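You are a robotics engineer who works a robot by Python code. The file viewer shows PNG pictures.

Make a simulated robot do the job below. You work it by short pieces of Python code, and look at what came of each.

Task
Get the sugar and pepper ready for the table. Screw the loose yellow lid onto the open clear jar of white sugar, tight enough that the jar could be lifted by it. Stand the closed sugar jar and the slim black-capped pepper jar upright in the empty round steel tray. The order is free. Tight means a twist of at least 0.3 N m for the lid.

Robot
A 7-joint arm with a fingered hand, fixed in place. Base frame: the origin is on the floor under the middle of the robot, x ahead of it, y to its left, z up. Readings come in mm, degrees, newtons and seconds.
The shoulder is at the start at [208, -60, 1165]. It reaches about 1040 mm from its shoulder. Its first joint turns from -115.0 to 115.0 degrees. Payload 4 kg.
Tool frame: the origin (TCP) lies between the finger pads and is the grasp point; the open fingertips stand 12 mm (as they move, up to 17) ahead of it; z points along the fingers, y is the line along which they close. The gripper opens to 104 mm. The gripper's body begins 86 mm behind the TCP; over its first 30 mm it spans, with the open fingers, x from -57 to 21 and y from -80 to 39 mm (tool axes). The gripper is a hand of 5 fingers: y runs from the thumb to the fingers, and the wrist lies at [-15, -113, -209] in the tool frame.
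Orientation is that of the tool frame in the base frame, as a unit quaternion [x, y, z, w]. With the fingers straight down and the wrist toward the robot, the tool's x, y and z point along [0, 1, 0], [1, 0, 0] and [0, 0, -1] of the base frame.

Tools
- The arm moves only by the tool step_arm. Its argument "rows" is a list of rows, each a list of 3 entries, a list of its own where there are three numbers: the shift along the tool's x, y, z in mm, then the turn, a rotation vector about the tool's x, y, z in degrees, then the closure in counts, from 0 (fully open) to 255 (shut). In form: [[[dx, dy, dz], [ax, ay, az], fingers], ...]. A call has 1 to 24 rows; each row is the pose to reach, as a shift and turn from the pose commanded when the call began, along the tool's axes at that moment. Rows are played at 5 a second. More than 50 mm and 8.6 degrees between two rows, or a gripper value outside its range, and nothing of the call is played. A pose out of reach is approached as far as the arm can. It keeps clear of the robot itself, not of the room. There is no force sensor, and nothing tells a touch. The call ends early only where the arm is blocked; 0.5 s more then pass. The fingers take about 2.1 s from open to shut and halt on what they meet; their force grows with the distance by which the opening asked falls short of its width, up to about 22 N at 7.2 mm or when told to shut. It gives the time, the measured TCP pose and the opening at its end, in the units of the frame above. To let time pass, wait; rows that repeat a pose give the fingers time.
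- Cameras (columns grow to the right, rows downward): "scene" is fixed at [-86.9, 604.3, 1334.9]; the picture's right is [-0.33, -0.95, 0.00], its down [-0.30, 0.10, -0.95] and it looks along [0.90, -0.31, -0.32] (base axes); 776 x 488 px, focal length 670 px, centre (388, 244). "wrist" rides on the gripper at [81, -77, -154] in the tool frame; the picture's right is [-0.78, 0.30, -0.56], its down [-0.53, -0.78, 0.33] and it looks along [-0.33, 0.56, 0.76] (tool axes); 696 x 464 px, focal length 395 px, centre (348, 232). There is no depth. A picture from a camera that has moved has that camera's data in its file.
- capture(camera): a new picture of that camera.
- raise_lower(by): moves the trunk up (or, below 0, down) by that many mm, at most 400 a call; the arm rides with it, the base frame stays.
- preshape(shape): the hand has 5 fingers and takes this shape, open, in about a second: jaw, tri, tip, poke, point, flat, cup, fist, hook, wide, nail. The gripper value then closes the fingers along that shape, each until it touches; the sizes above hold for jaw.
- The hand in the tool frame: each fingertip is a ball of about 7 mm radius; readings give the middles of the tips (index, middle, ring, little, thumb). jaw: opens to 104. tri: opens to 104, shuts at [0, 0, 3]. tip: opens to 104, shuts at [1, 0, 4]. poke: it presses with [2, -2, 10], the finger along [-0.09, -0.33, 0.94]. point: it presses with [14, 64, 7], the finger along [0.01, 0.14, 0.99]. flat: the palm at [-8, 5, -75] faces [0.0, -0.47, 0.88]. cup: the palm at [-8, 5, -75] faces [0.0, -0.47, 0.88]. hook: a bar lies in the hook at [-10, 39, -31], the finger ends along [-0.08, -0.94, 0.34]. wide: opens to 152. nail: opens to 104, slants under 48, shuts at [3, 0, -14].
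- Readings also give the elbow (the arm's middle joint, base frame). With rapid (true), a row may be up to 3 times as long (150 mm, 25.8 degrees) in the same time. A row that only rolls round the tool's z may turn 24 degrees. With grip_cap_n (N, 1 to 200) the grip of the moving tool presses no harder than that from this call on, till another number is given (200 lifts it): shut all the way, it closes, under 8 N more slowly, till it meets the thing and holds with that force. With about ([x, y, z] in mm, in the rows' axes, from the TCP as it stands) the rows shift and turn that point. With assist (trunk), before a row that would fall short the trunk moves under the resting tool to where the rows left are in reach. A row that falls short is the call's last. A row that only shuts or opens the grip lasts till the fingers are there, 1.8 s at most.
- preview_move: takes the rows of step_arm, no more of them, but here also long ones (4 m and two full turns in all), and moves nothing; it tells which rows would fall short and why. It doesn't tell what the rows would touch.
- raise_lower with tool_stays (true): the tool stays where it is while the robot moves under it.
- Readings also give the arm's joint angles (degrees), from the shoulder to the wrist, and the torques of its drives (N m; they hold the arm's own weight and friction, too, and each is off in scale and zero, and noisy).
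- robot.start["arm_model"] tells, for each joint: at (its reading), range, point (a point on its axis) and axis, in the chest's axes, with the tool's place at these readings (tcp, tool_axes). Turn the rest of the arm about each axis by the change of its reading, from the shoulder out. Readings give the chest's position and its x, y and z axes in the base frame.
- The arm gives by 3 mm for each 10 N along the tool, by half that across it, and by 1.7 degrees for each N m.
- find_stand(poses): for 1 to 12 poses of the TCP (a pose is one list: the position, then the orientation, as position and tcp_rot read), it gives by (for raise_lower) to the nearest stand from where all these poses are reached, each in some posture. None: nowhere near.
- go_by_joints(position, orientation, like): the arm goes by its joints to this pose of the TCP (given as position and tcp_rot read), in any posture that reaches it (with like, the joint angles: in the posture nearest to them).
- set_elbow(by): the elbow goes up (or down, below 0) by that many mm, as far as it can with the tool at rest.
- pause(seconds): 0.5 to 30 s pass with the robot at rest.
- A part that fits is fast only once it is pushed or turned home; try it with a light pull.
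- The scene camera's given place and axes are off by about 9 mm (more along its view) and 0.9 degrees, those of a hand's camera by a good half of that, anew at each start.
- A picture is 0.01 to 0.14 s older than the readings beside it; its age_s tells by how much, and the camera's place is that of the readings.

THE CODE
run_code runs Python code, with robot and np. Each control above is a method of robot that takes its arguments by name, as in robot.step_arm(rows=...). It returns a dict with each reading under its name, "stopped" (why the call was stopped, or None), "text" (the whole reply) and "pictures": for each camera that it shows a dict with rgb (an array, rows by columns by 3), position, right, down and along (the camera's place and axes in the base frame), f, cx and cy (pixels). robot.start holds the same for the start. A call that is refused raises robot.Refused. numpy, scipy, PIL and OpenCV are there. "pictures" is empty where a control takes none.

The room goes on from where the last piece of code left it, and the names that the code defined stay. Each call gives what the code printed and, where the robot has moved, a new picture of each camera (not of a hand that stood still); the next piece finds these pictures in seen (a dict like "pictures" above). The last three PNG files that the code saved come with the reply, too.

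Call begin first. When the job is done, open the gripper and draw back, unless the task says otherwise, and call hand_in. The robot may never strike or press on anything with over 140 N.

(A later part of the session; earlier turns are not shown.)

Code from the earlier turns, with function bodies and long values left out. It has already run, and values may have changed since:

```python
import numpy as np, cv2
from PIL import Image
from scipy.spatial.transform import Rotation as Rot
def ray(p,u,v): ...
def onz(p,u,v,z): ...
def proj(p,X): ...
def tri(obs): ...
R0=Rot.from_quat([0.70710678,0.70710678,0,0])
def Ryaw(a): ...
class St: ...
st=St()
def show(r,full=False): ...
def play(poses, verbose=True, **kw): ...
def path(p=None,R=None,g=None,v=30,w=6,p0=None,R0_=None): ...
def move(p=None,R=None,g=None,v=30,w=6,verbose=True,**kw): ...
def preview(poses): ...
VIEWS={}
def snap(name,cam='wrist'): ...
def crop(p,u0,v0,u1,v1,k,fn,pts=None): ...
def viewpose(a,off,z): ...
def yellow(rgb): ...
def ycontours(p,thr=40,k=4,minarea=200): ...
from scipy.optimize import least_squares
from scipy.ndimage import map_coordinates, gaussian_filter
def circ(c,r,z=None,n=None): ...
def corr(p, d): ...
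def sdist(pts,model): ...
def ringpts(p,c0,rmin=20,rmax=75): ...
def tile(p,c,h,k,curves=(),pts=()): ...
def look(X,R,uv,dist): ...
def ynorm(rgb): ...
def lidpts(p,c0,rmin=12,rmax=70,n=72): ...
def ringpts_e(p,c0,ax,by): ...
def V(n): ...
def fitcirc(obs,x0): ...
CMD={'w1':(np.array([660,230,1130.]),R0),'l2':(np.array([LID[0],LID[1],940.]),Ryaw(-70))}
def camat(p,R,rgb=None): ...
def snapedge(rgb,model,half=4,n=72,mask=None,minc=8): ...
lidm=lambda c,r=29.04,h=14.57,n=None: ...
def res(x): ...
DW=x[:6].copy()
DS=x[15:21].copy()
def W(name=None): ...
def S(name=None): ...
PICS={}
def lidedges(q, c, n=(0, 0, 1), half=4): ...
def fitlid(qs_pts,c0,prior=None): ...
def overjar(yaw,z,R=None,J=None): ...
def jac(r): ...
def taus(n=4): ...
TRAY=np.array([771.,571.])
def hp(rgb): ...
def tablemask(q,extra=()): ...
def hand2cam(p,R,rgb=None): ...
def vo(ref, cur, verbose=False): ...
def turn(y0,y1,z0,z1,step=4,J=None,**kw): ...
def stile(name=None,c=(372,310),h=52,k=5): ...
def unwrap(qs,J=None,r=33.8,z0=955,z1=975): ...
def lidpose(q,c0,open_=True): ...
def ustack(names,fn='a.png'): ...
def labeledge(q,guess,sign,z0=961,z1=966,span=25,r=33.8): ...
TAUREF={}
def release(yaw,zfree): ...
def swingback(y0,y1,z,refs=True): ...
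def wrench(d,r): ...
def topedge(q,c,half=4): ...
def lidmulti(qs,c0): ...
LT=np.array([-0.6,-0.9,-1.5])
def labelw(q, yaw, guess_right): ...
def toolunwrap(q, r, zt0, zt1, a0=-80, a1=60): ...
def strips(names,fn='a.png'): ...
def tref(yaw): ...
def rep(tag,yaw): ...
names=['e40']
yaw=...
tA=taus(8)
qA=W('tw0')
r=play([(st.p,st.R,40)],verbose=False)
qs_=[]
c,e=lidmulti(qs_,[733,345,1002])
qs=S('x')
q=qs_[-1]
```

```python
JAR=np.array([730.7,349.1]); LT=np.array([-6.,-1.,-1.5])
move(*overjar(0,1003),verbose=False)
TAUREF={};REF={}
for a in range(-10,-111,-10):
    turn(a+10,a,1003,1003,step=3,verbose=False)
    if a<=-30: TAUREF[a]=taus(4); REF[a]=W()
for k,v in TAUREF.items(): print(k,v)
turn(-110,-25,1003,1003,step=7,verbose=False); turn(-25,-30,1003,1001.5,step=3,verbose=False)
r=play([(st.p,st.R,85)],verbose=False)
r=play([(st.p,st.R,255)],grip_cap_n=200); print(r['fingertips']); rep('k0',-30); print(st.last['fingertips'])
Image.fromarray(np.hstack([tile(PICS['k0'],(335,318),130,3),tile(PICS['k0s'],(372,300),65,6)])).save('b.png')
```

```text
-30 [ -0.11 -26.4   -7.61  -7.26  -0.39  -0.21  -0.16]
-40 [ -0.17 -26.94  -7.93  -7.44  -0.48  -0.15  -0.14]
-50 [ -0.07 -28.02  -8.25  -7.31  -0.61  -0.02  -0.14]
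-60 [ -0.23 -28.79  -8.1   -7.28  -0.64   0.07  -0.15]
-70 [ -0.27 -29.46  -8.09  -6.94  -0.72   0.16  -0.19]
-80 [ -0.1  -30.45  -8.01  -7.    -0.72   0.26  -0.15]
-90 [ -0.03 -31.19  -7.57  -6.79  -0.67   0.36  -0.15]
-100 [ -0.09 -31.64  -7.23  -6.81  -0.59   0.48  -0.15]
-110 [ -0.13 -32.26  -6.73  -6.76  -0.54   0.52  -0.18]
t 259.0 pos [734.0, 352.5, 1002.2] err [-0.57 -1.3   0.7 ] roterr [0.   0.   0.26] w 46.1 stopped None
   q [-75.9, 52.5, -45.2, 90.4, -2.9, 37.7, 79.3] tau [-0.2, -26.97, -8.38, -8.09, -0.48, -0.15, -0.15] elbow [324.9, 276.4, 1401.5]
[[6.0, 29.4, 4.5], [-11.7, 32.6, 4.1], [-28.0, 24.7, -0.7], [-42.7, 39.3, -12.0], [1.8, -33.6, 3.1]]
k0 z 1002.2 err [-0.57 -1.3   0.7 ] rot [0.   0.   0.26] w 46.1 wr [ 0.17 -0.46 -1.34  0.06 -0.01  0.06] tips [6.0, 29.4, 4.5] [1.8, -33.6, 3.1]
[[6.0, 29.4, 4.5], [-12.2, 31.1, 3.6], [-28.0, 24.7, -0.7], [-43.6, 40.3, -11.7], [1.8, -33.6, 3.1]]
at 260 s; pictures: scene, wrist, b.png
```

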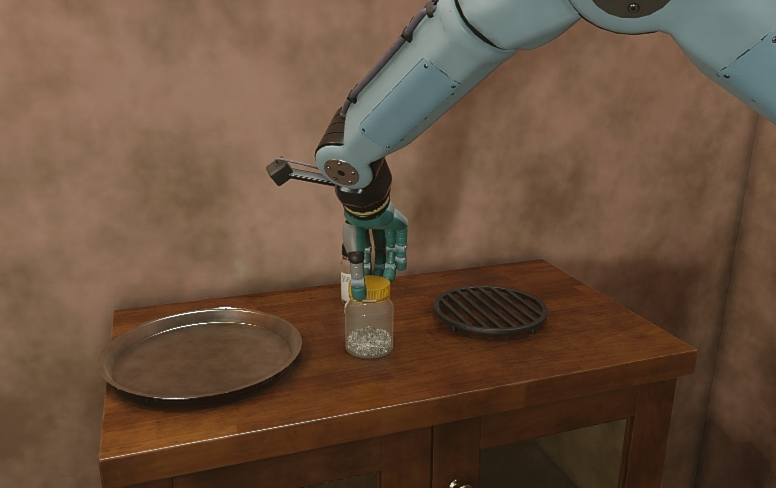

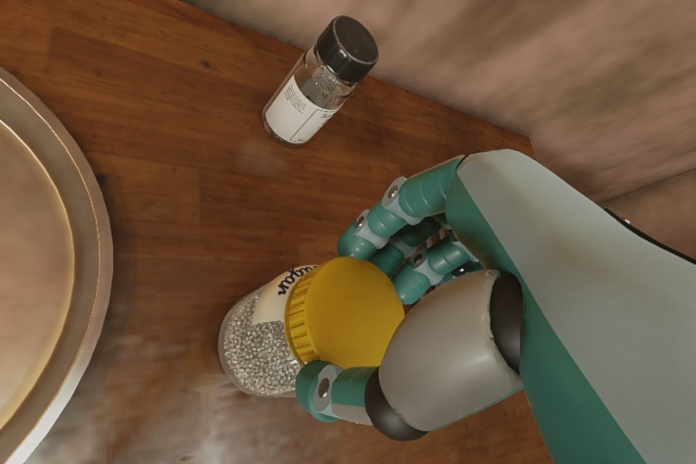

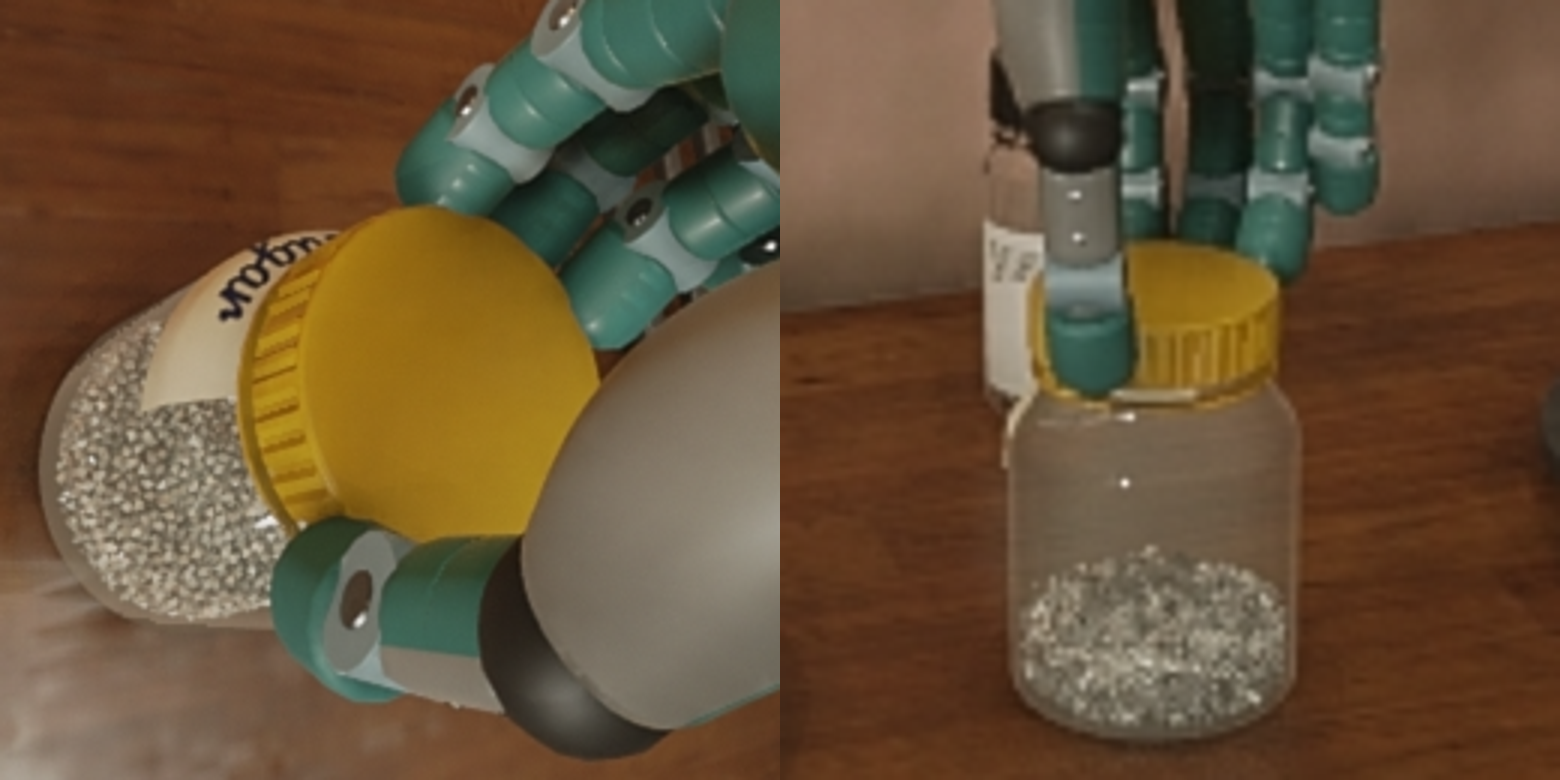

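```python
names=['k0']; yaw=-30
for z in (984,980):
    move(*overjar(yaw,z),v=1.2,verbose=False); za=rep(f'k{z}',yaw); names.append(f'k{z}')
    if za<995.5: break
    turn(yaw,yaw-10,z,z,step=2,verbose=False); yaw-=10; za=rep(f'm{z}',yaw); names.append(f'm{z}'); print('    vo',vo(REF[yaw],PICS[f'm{z}'])[0],st.last['fingertips'])
    if za<995.5: break
strips(names)
Image.fromarray(np.hstack([tile(PICS[n+'s'],(372,310),50,3) for n in names])).save('b.png')
```

```text
k984 z 998.8 err [ 0.73  0.4  14.8 ] rot [-0.03 -0.41  0.16] w 45.3 wr [-4.07 -0.98 28.49 -0.09 -0.03 -0.03] tips [5.8, 28.1, 4.4] [0.5, -34.0, 3.0]
m984 z 998.1 err [ 0.68 -0.25 14.1 ] rot [ 0.25 -0.26  0.67] w 44.9 wr [-0.62  1.9  26.59 -0.07 -0.1   0.29] tips [6.9, 26.8, 3.7] [-3.0, -34.7, 1.6]
    vo [ 9.    5.75 18.43 -2.35  4.13  0.34] [[6.9, 26.8, 3.7], [-10.8, 29.6, 2.7], [-28.2, 24.5, -0.4], [-43.6, 40.3, -11.7], [-3.0, -34.7, 1.6]]
k980 z 997.2 err [ 1.48  0.15 17.2 ] rot [ 0.25 -0.26  0.67] w 45.1 wr [-1.6   1.48 33.6   0.01 -0.1   0.27] tips [6.7, 26.9, 3.0] [-3.0, -34.7, 1.6]
m980 z 997.1 err [ 3.06 -0.09 17.1 ] rot [-0.1  -0.4   0.86] w 45.1 wr [ 0.33  0.73 32.04 -0.02 -0.05  0.36] tips [6.7, 26.9, 3.0] [-5.6, -34.1, 1.8]
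    vo [-2.25 -4.22 -4.21  0.59 -2.08  0.45] [[6.7, 26.9, 3.0], [-9.7, 30.9, 3.4], [-27.7, 25.2, 0.2], [-43.6, 40.3, -11.7], [-5.6, -34.1, 1.8]]
at 271 s; pictures: scene, wrist, a.png, b.png
```

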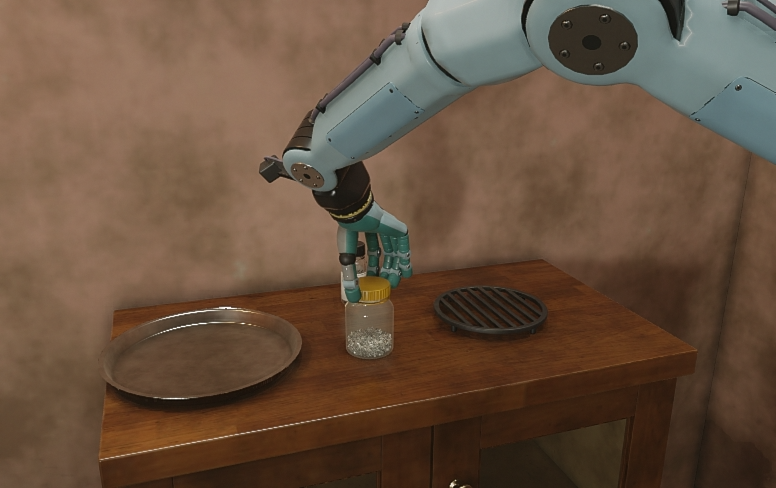

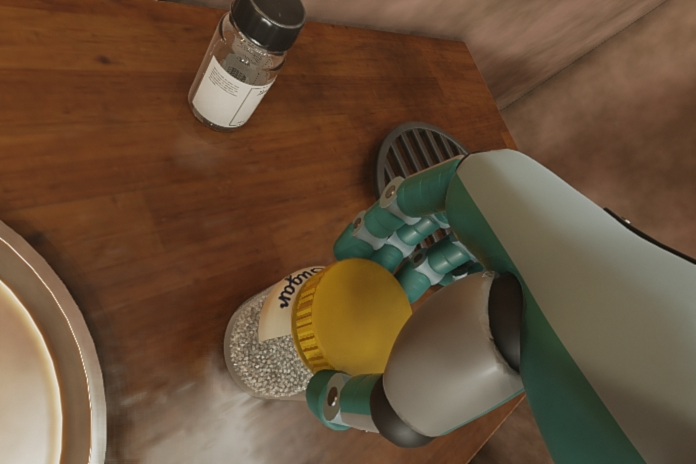

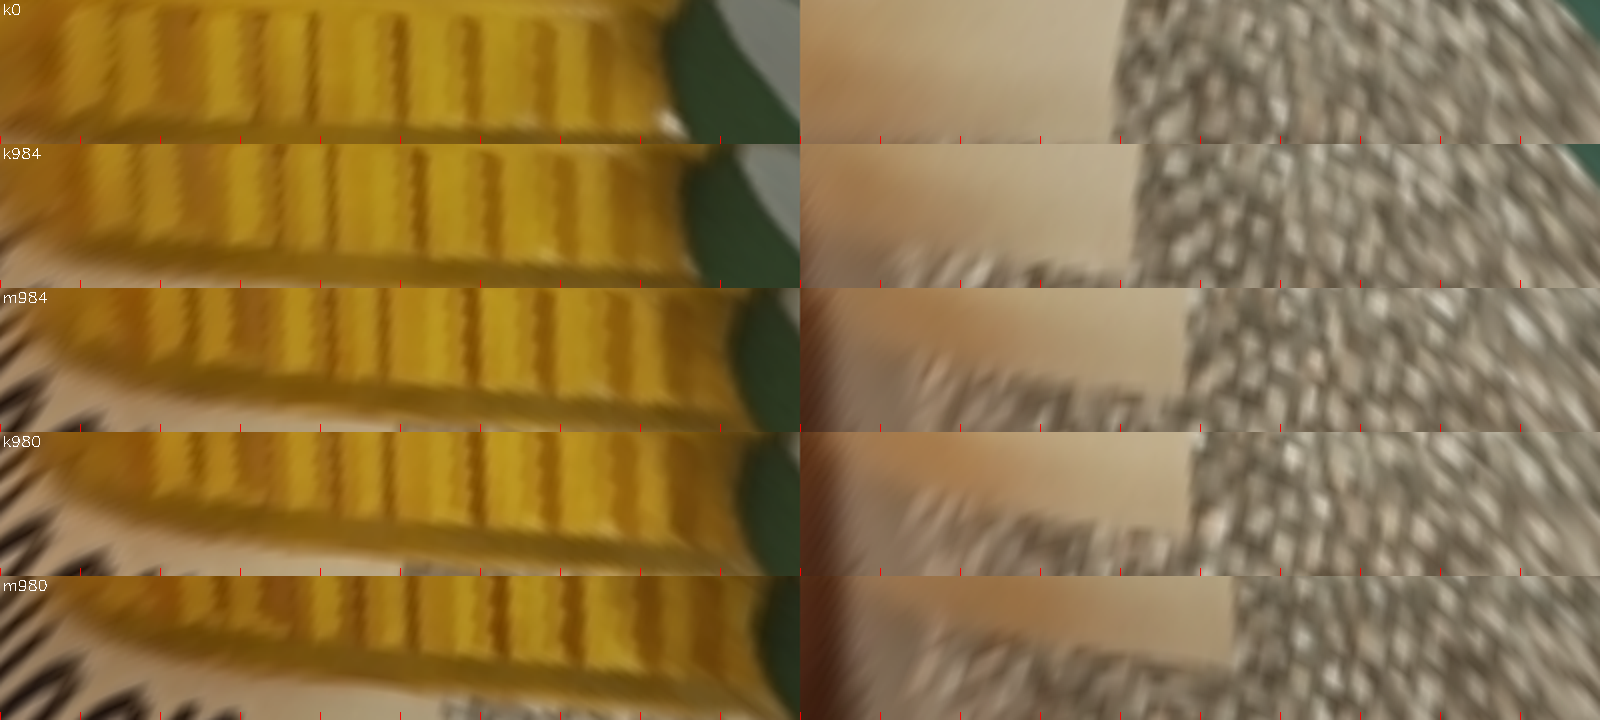

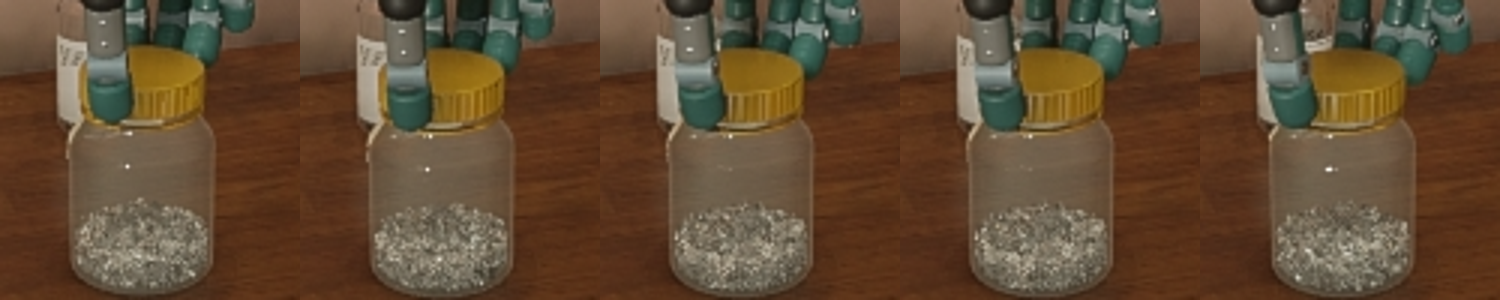

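```python
def vo2(ref,cur):
    c=dict(cur); p_,R_=cur['cmd']; pr=np.array(cur['read']['position']); c2=hand2cam(pr,R_,cur['rgb']); c2['cmd']=(pr,R_)
    y=vo(ref,c2)[0]; y[:3]+=pr-p_; return y
names=['m984','m980']
for z in (976,):
    move(*overjar(yaw,z),v=1.0,verbose=False); za=rep(f'k{z}',yaw); names.append(f'k{z}')
    if za<995: break
    turn(yaw,yaw-10,z,z,step=2,verbose=False); yaw-=10; za=rep(f'm{z}',yaw); names.append(f'm{z}'); print(st.last['fingertips'])
for n,a in (('m984',-40),('m980',-50),('m976',-60)):
    if n in PICS: print(n,vo2(REF[a],PICS[n]))
strips(names)
Image.fromarray(np.hstack([tile(PICS[n+'s'],(372,305),40,5) for n in names])).save('b.png')
```

```text
k976 z 996.6 err [ 3.16 -0.09 20.6 ] rot [-0.1  -0.4   0.71] w 45.2 wr [ 0.15  0.12 39.59  0.   -0.01  0.37] tips [6.7, 26.9, 3.0] [-5.6, -34.1, 1.8]
m976 z 995.8 err [ 2.4  -1.03 19.8 ] rot [-0.08 -0.14  0.85] w 45.2 wr [ 1.19  1.11 38.9  -0.03 -0.04  0.48] tips [6.7, 26.9, 3.0] [-5.2, -33.2, 2.2]
[[6.7, 26.9, 3.0], [-9.7, 30.9, 3.4], [-27.7, 25.2, 0.2], [-43.6, 40.3, -11.7], [-5.2, -33.2, 2.2]]
m984 [ 1.28  0.82 13.41  0.29 -0.22  0.5 ]
m980 [ 2.67  0.44 16.39  0.07 -0.37  0.69]
m976 [ 1.96 -0.15 18.73 -0.11 -0.24  0.67]
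at 276 s; pictures: scene, wrist, a.png, b.png
```

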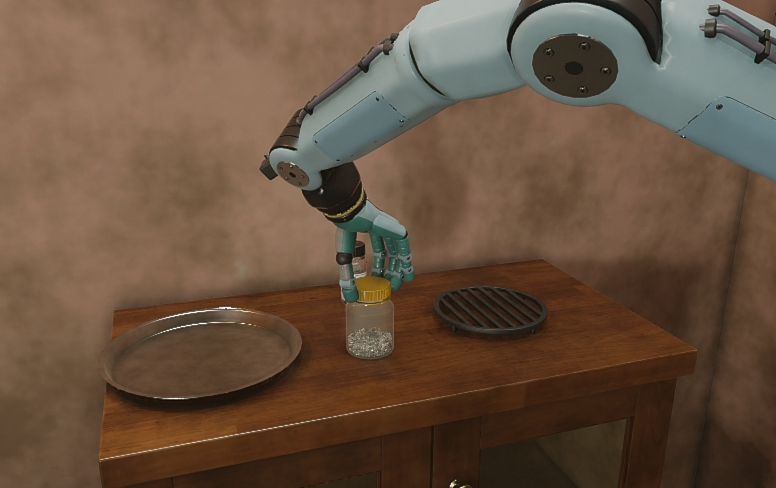

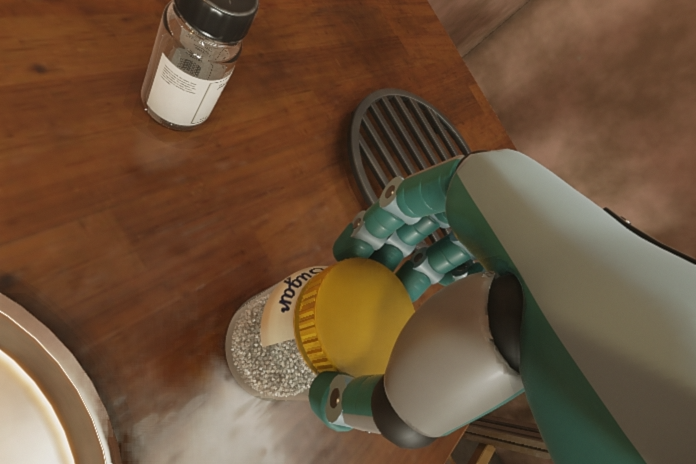

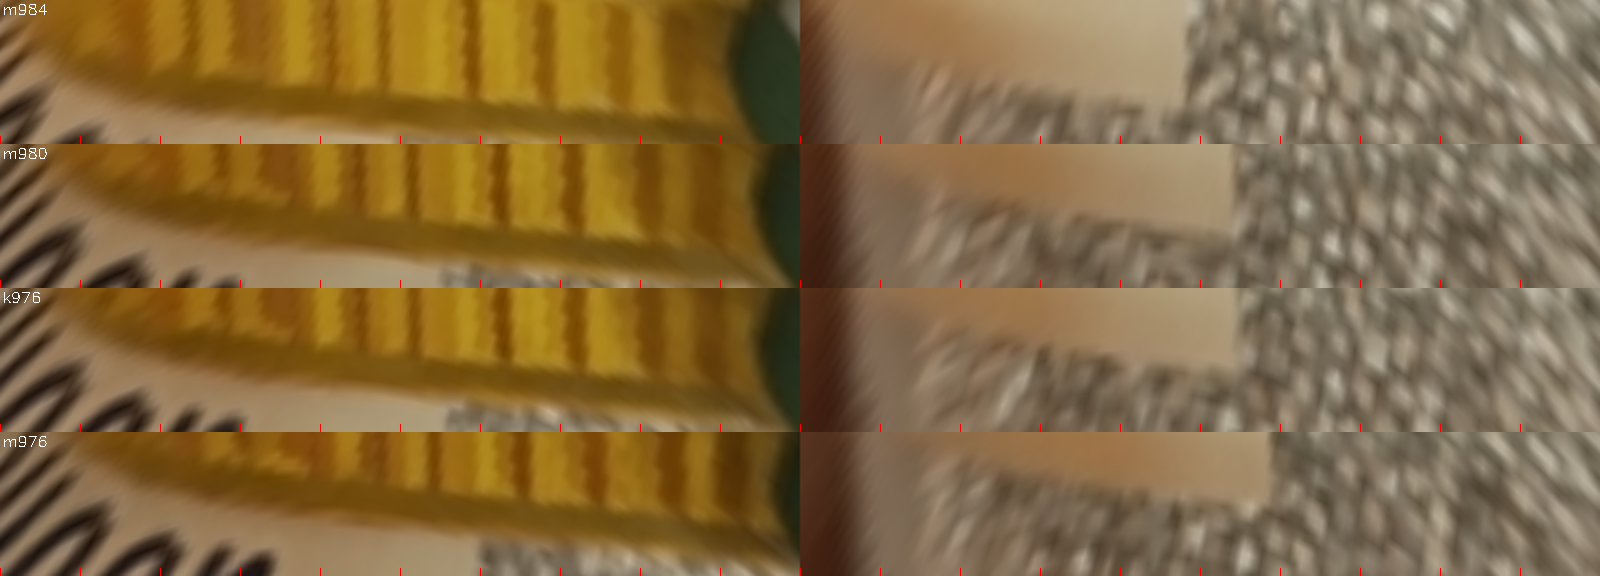

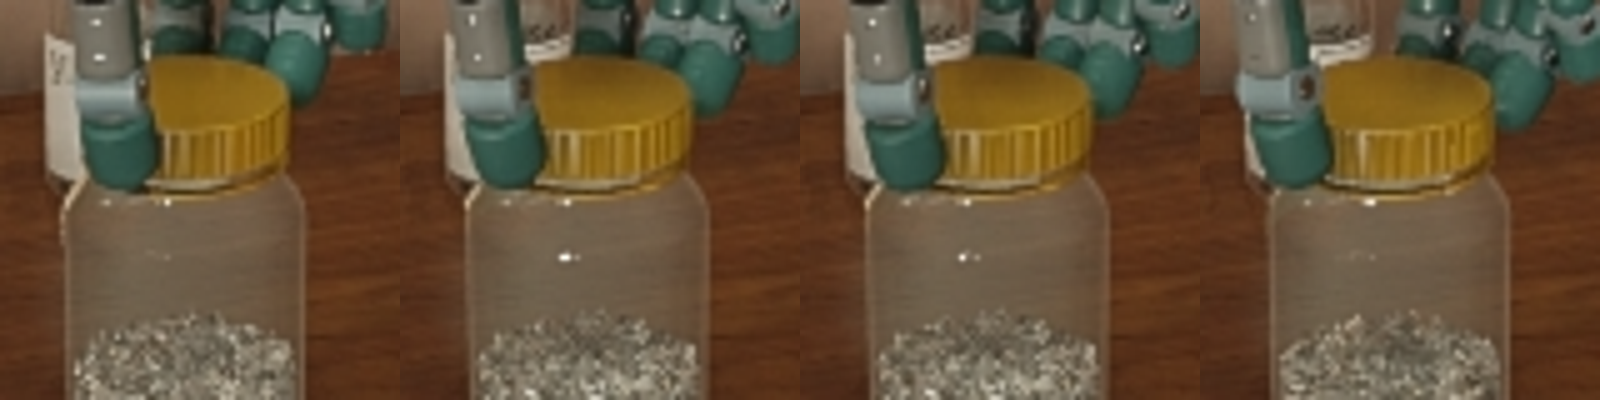

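```python
names=['m976']; z=973.5
move(*overjar(yaw,z),v=1.0,verbose=False); za=rep('k973',yaw); names.append('k973')
if za>=994.8:
    turn(yaw,yaw-10,z,z,step=2,verbose=False); yaw-=10; za=rep('m973',yaw); names.append('m973'); print(st.last['fingertips'])
    print('avg wrench',wrench(taus(8)-tref(yaw),st.last)); print(vo2(REF[yaw],PICS['m973']))
move(*overjar(yaw,998),v=1.5,verbose=False); rep('eased',yaw); names.append('eased')
strips(names)
Image.fromarray(np.hstack([tile(PICS[n+'s'],(372,310),50,4) for n in names])).save('b.png')
```

```text
k973 z 995.3 err [ 2.5  -1.23 21.8 ] rot [ 0.03 -0.11  0.74] w 45.5 wr [ 0.24  1.63 41.23 -0.06 -0.05  0.43] tips [7.2, 26.2, 3.0] [-5.2, -33.2, 2.2]
m973 z 992.1 err [ 1.02 -2.11 18.6 ] rot [-0.21 -0.15  0.73] w 45.3 wr [ 0.41 -0.7  38.38 -0.04 -0.13  0.57] tips [7.2, 26.2, 3.0] [-7.6, -33.9, 1.7]
[[7.2, 26.2, 3.0], [-9.7, 30.9, 3.4], [-27.7, 25.2, 0.2], [-43.6, 40.3, -11.7], [-7.6, -33.9, 1.7]]
avg wrench [ 0.66 -0.55 38.55 -0.09 -0.08  0.52]
[ 2.02 -0.84 19.2  -0.03 -0.32  0.4 ]
eased z 997.4 err [-1.58 -0.71 -0.6 ] rot [0.09 0.13 0.04] w 44.4 wr [ 0.21 -0.07 -1.64 -0.02 -0.02  0.02] tips [7.1, 27.7, 4.0] [-4.5, -33.5, 2.2]
at 289 s; pictures: scene, wrist, a.png, b.png
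```

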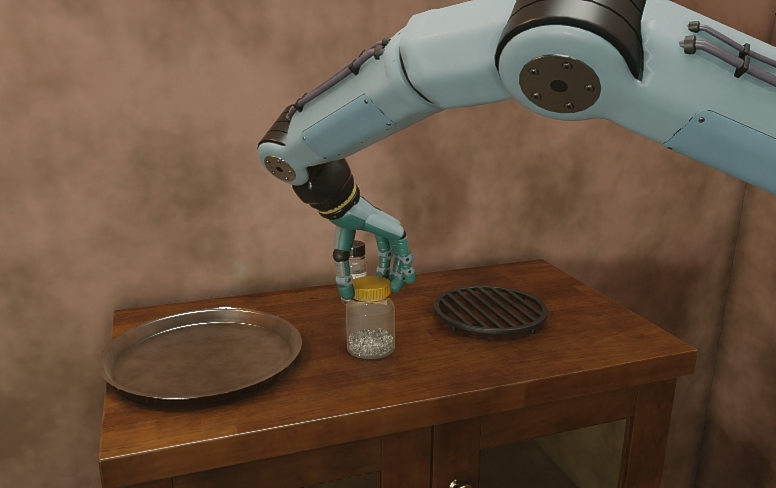

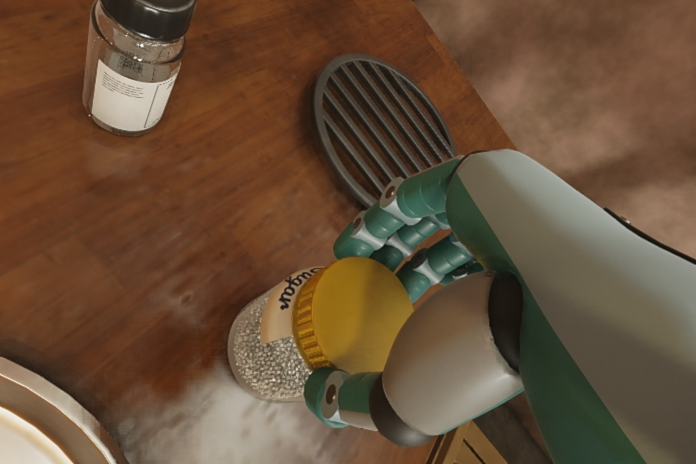

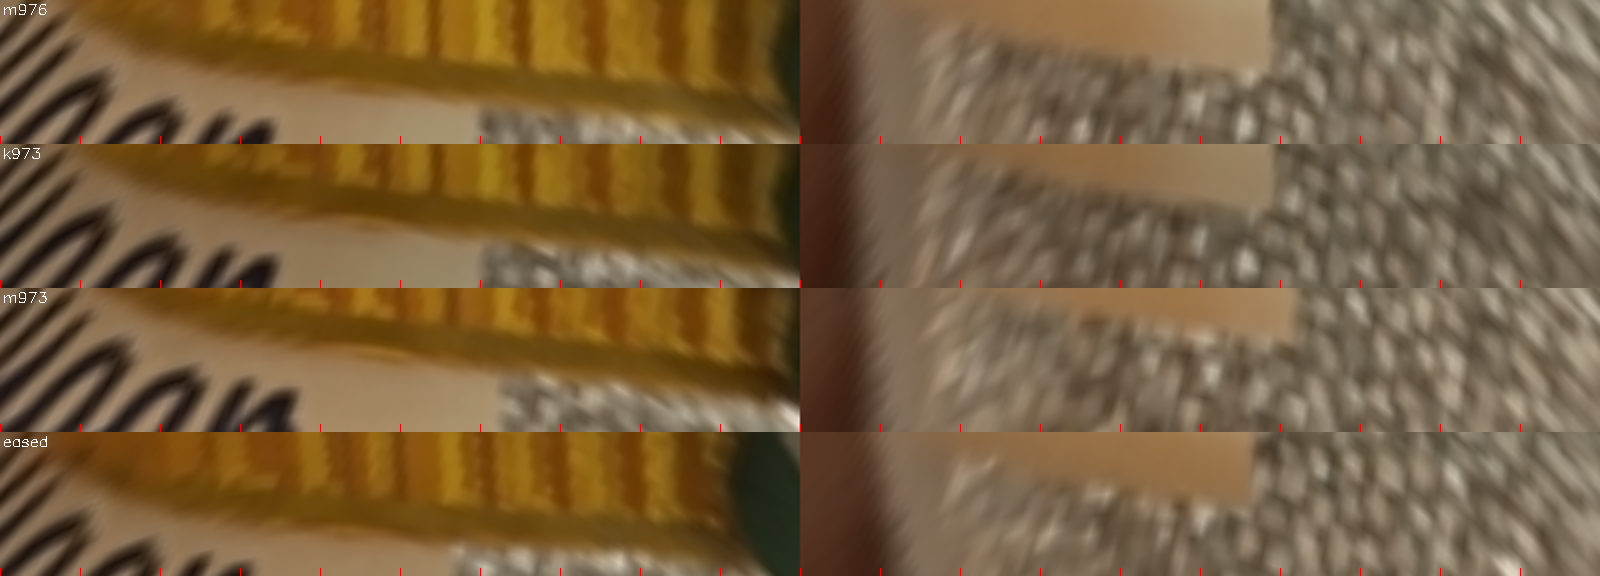

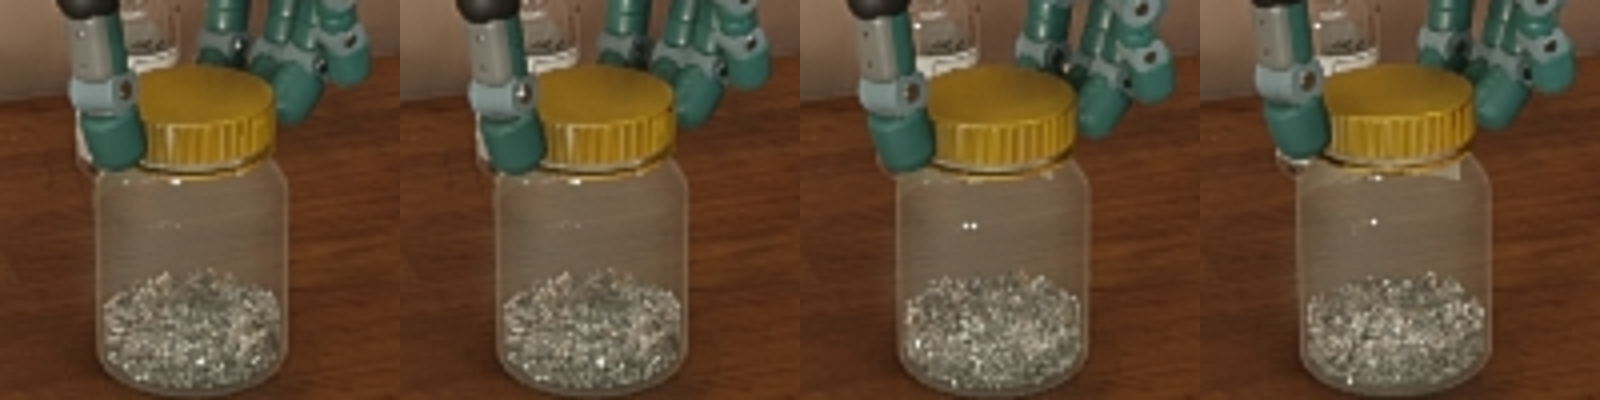

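```python
move(*overjar(yaw,995.5),v=1,verbose=False); rep('down',yaw)
r=play([(st.p,st.R,40)],verbose=False)
move(*overjar(yaw,1025),v=8,verbose=False)
r=robot.preshape(shape='tri'); st.last=r; st.g=0
r=play([(st.p,st.R,45)],verbose=False)
LT=np.array([0.,-0.3,-1.2]); qs_=[]
move(*overjar(-70,1012),v=6,verbose=False); qs_.append(W('n70'))
for a0,a1 in ((-70,-35),(-35,0)):
    turn(a0,a1,1012,1012,step=7,verbose=False); qs_.append(W(f'n{-a1}'))
c,e=lidmulti(qs_,[730,347,1002]); print(c,e)
qs=S('x'); q=qs_[-1]
Image.fromarray(np.hstack([tile(q,(305,318),100,4,[proj(q,circ(c[:3],c[3]))[::2],proj(q,circ(c[:2],33.5,903.5))[::2]]),tile(qs,(372,315),50,8,[proj(qs,circ(c[:3],c[3]))[::3],proj(qs,circ(c[:2],33.5,903.5))[::3]])])).save('b.png')
q4=corr(camat(*CMD['w4'],VIEWS['w4']['rgb']),DW); qs0=corr(VIEWS['s0'],DS)
Image.fromarray(np.hstack([tile(q4,(330,110),110,4,[proj(q4,circ(TRAY,132.5,921.5)),proj(q4,circ(TRAY,110,904))[::2]]),tile(qs0,(203,355),110,4,[proj(qs0,circ(TRAY,132.5,921.5)),proj(qs0,circ(TRAY,110,904))[::2]])])).save('c.png')
```

```text
down z 994.7 err [-0.38 -0.81 -0.8 ] rot [0.07 0.25 0.04] w 44.4 wr [ 0.21 -0.07  0.36 -0.05  0.08  0.02] tips [7.3, 26.7, 4.3] [-5.7, -33.9, 1.9]
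[ 725.71  348.74 1002.8    28.41] 0.72608830158009
at 300 s; pictures: scene, wrist, b.png, c.png
```

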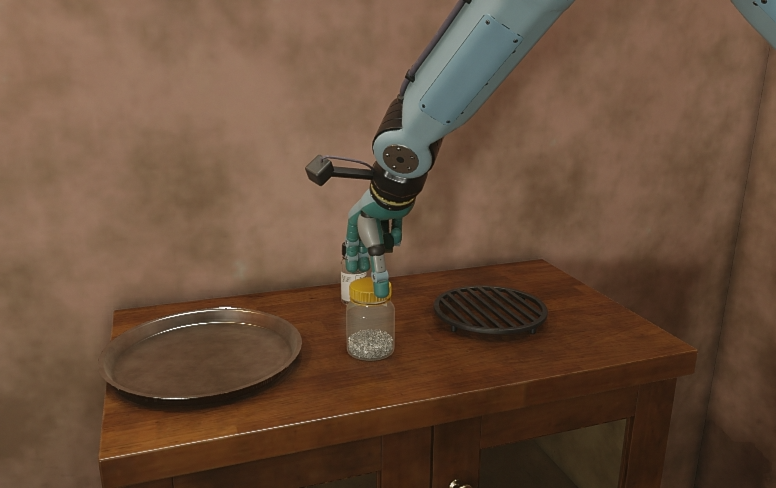

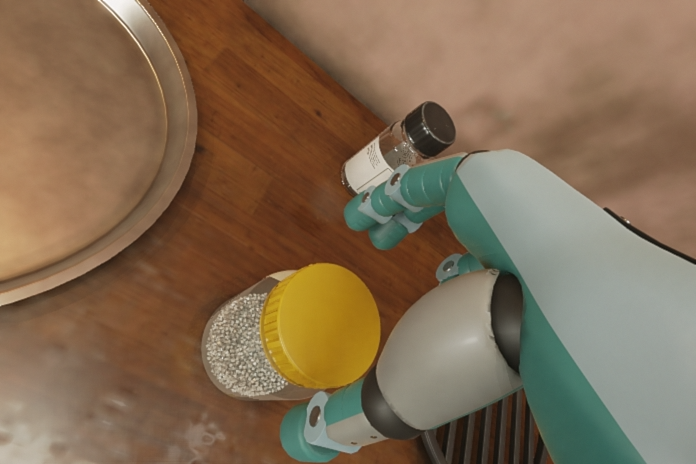

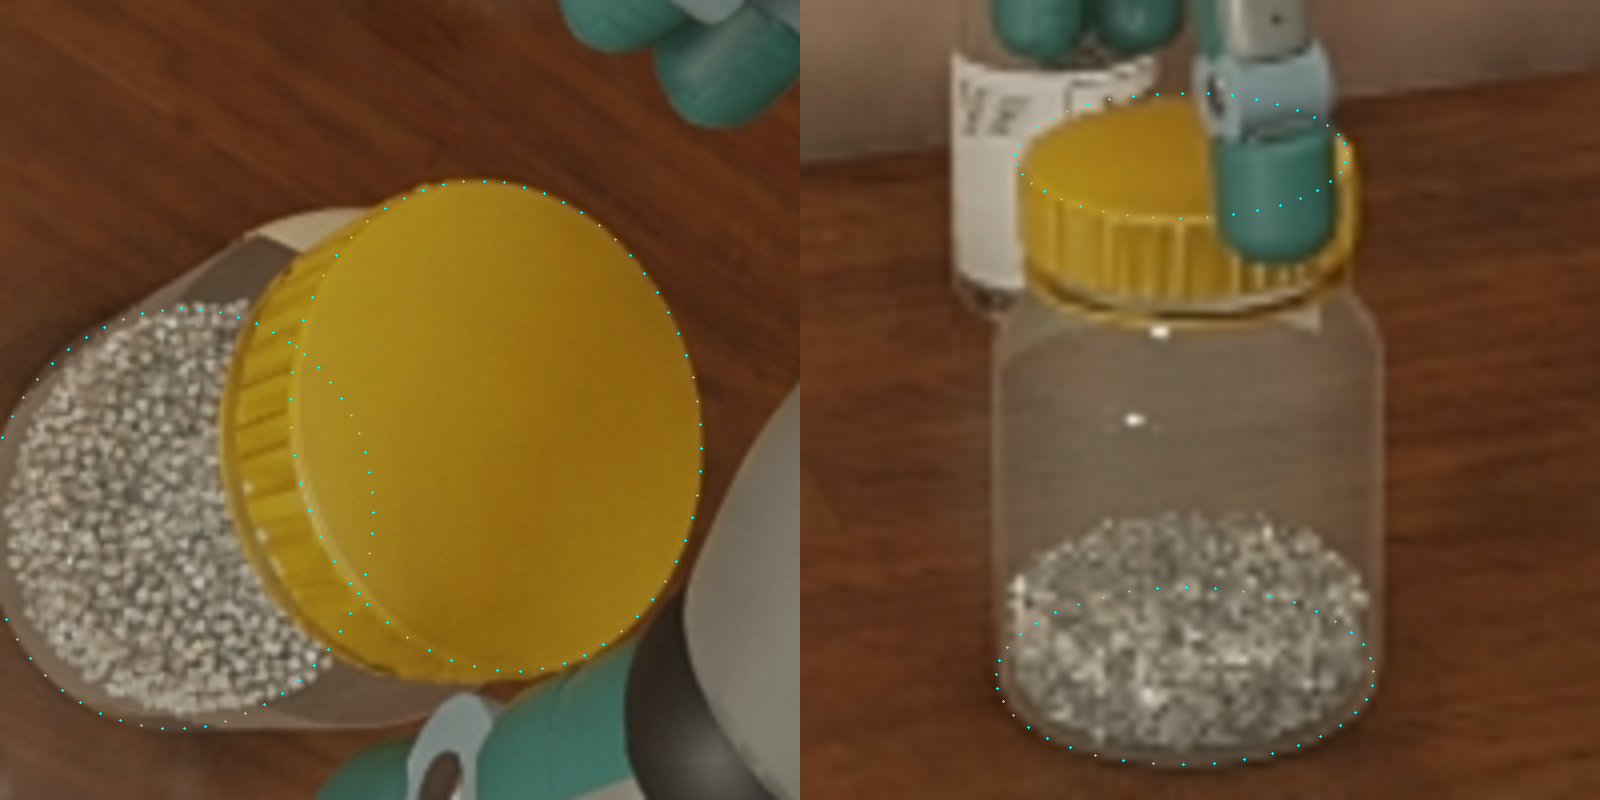

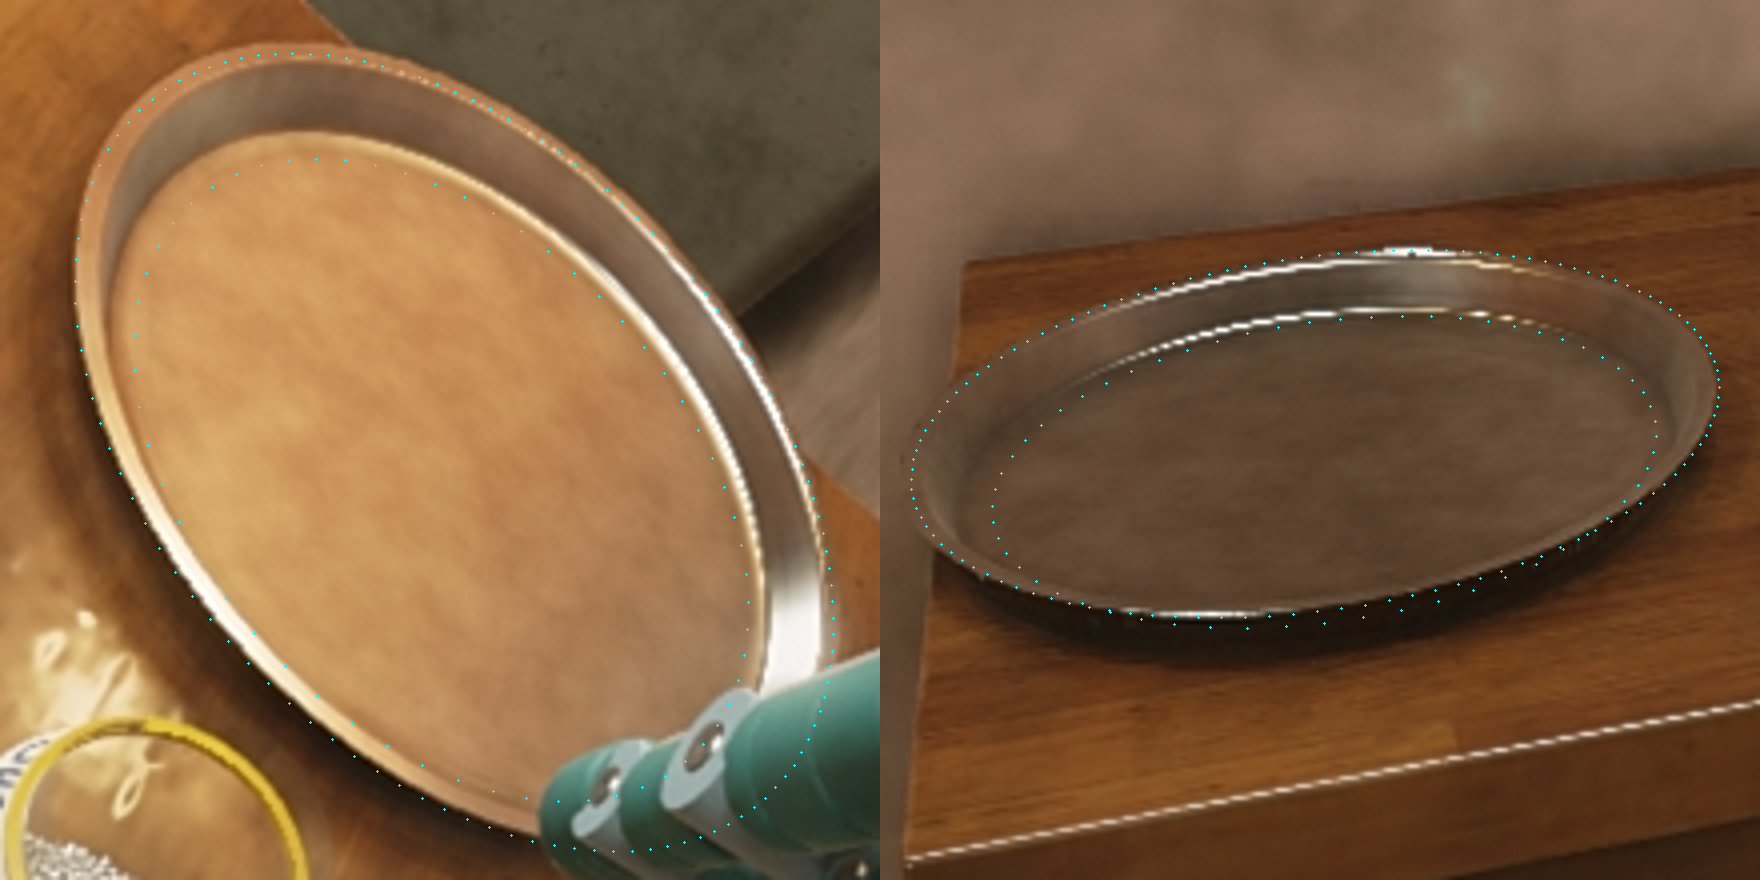

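```python
JAR=np.array([725.7,348.6]); SUG_T=np.array([735.,595.]); PEP_T=np.array([808.,535.])
for yw in (0,15,30):
    ps=[overjar(0,1001),overjar(0,1050),overjar(yw,1050,J=SUG_T),overjar(yw,1002,J=SUG_T)]
    print(yw,preview([(p,R,45) for p,R in ps])['text'].split('\n')[0])
move(*overjar(0,1012),verbose=False); move(*overjar(0,1000),v=4,verbose=False); t_free=taus(4)
r=play([(st.p,st.R,90)],verbose=False); r=play([(st.p,st.R,255)],grip_cap_n=16); print(r['fingertips'])
r=move(*overjar(0,1012),v=3); print(wrench(taus(4)-t_free,r))
r=move(*overjar(0,1050),v=8); print(r['fingertips'])
q=W('lift'); qs=S('lifts'); c=st.p+[0,0,2.5]
Image.fromarray(np.hstack([tile(q,(305,318),100,4,[proj(q,circ(c,28.4))[::2],proj(q,circ(c[:2],33.5,953.5))[::2]]),tile(qs,(372,290),66,6,[proj(qs,circ(c,28.4))[::3],proj(qs,circ(c[:2],33.5,953.5))[::3]])[:800,:800].repeat(1,0)[np.clip(np.arange(800),0,791)]])).save('b.png')
```

```text
0 every row is in reach
15 every row is in reach
30 every row is in reach
t 307.1 pos [726.4, 346.3, 1000.4] err [ 0.4 -2.3  0.4] roterr [-0.24  0.08  0.  ] w 48.7 stopped None
   q [-70.0, 43.5, -36.1, 102.6, -11.1, 13.7, 57.9] tau [0.52, -25.07, -5.92, -8.46, 0.03, -0.53, -0.14] elbow [336.7, 228.6, 1449.7]
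[[9.1, 32.2, 4.1], [-8.8, 31.2, 4.3], [-24.8, -6.9, -60.8], [-35.8, -7.0, -67.2], [0.2, -33.0, 2.9]]
t 308.5 pos [724.9, 346.9, 1011.7] err [-1.1 -1.7 -0.3] roterr [-0.24  0.08  0.  ] w 47.9 stopped None
   q [-70.2, 42.2, -36.2, 102.4, -11.3, 15.0, 57.4] tau [-0.7, -25.44, -6.24, -8.73, -0.04, -0.47, -0.11] elbow [336.6, 222.2, 1459.0]
[-0.56 -0.25 -0.3   0.02 -0.06 -0.01]
t 312.1 pos [725.1, 347.0, 1049.6] err [-0.9 -1.6 -0.4] roterr [-0.08  0.08  0.  ] w 47.5 stopped None
   q [-70.3, 38.6, -36.5, 101.3, -11.8, 19.0, 55.8] tau [0.25, -23.76, -5.09, -9.38, -0.09, -0.53, -0.19] elbow [327.7, 205.5, 1476.0]
[[9.1, 32.2, 4.1], [-9.5, 29.5, 3.9], [-24.9, -3.5, -65.3], [-38.0, -6.5, -70.9], [0.8, -32.3, 3.3]]
at 312 s; pictures: scene, wrist, b.png
```

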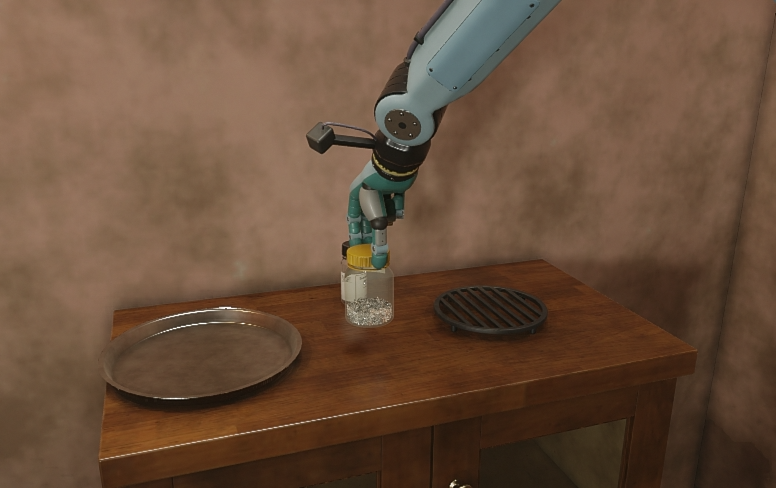

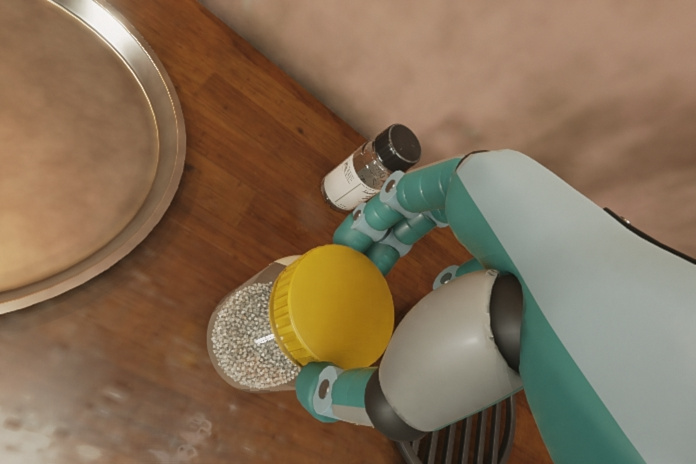

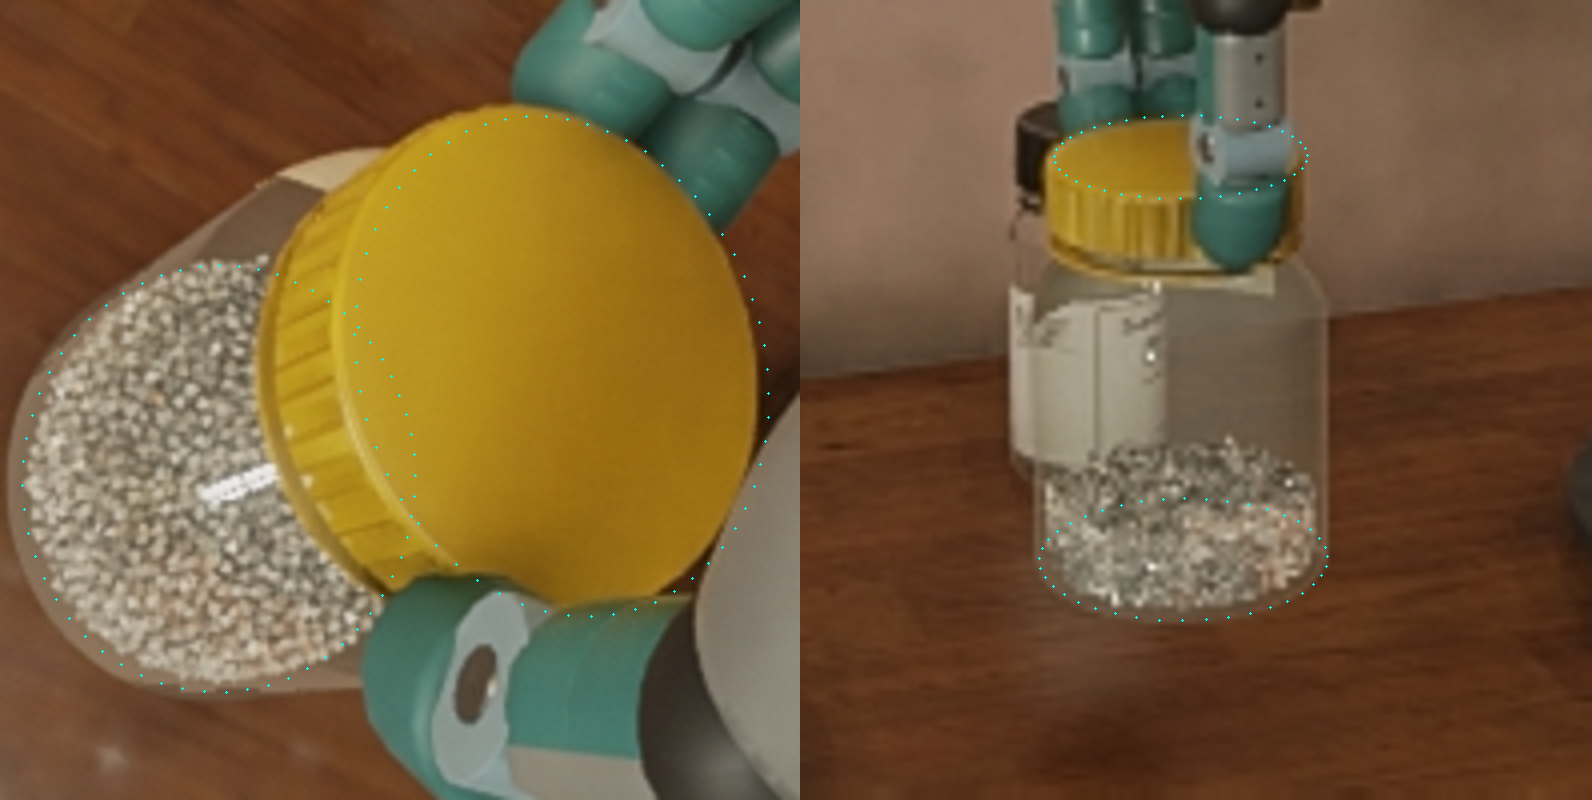

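```python
r=move(*overjar(0,1050,J=SUG_T),v=14)
r=move(*overjar(0,1018,J=SUG_T),v=6,verbose=False); r=move(*overjar(0,1014,J=SUG_T),v=2,verbose=False); t0_=taus(4)
for z in np.arange(1010,997,-1.5):
    r=move(*overjar(0,z,J=SUG_T),v=1.5,verbose=False); w_=wrench(taus(3)-t0_,r); print(z,r['position'][2]-z,w_)
    if w_[2]>2.5: break
q=W('set'); qs=S('sets'); c=st.p+[0,0,2.5]; uv=proj(qs,c-[0,0,50])
Image.fromarray(np.hstack([tile(q,(305,318),100,4),tile(qs,uv,80,5)])).save('b.png')
```

```text
t 316.3 pos [734.0, 593.6, 1049.6] err [-1.3 -1.4 -0.4] roterr [-0.24  0.08  0.  ] w 47.3 stopped None
   q [-68.1, 63.5, -30.1, 46.8, -5.4, 52.4, 61.0] tau [0.14, -33.69, -4.64, -10.06, -0.43, -0.47, -0.16] elbow [373.2, 302.1, 1323.3]
1010.0 -1.3999999999999773 [-0.25  0.    0.   -0.04  0.04  0.04]
1008.5 -1.0 [-0.42 -0.04 -0.07 -0.03  0.   -0.02]
1007.0 -1.1000000000000227 [-0.31  0.33  0.38 -0.09  0.   -0.05]
1005.5 0.2999999999999545 [-0.17  0.25  0.08 -0.05  0.02 -0.02]
1004.0 0.10000000000002274 [-0.35 -0.64  0.9   0.01 -0.04  0.07]
1002.5 1.3999999999999773 [-0.63 -0.78  3.82 -0.03  0.08 -0.01]
at 333 s; pictures: scene, wrist, b.png
```

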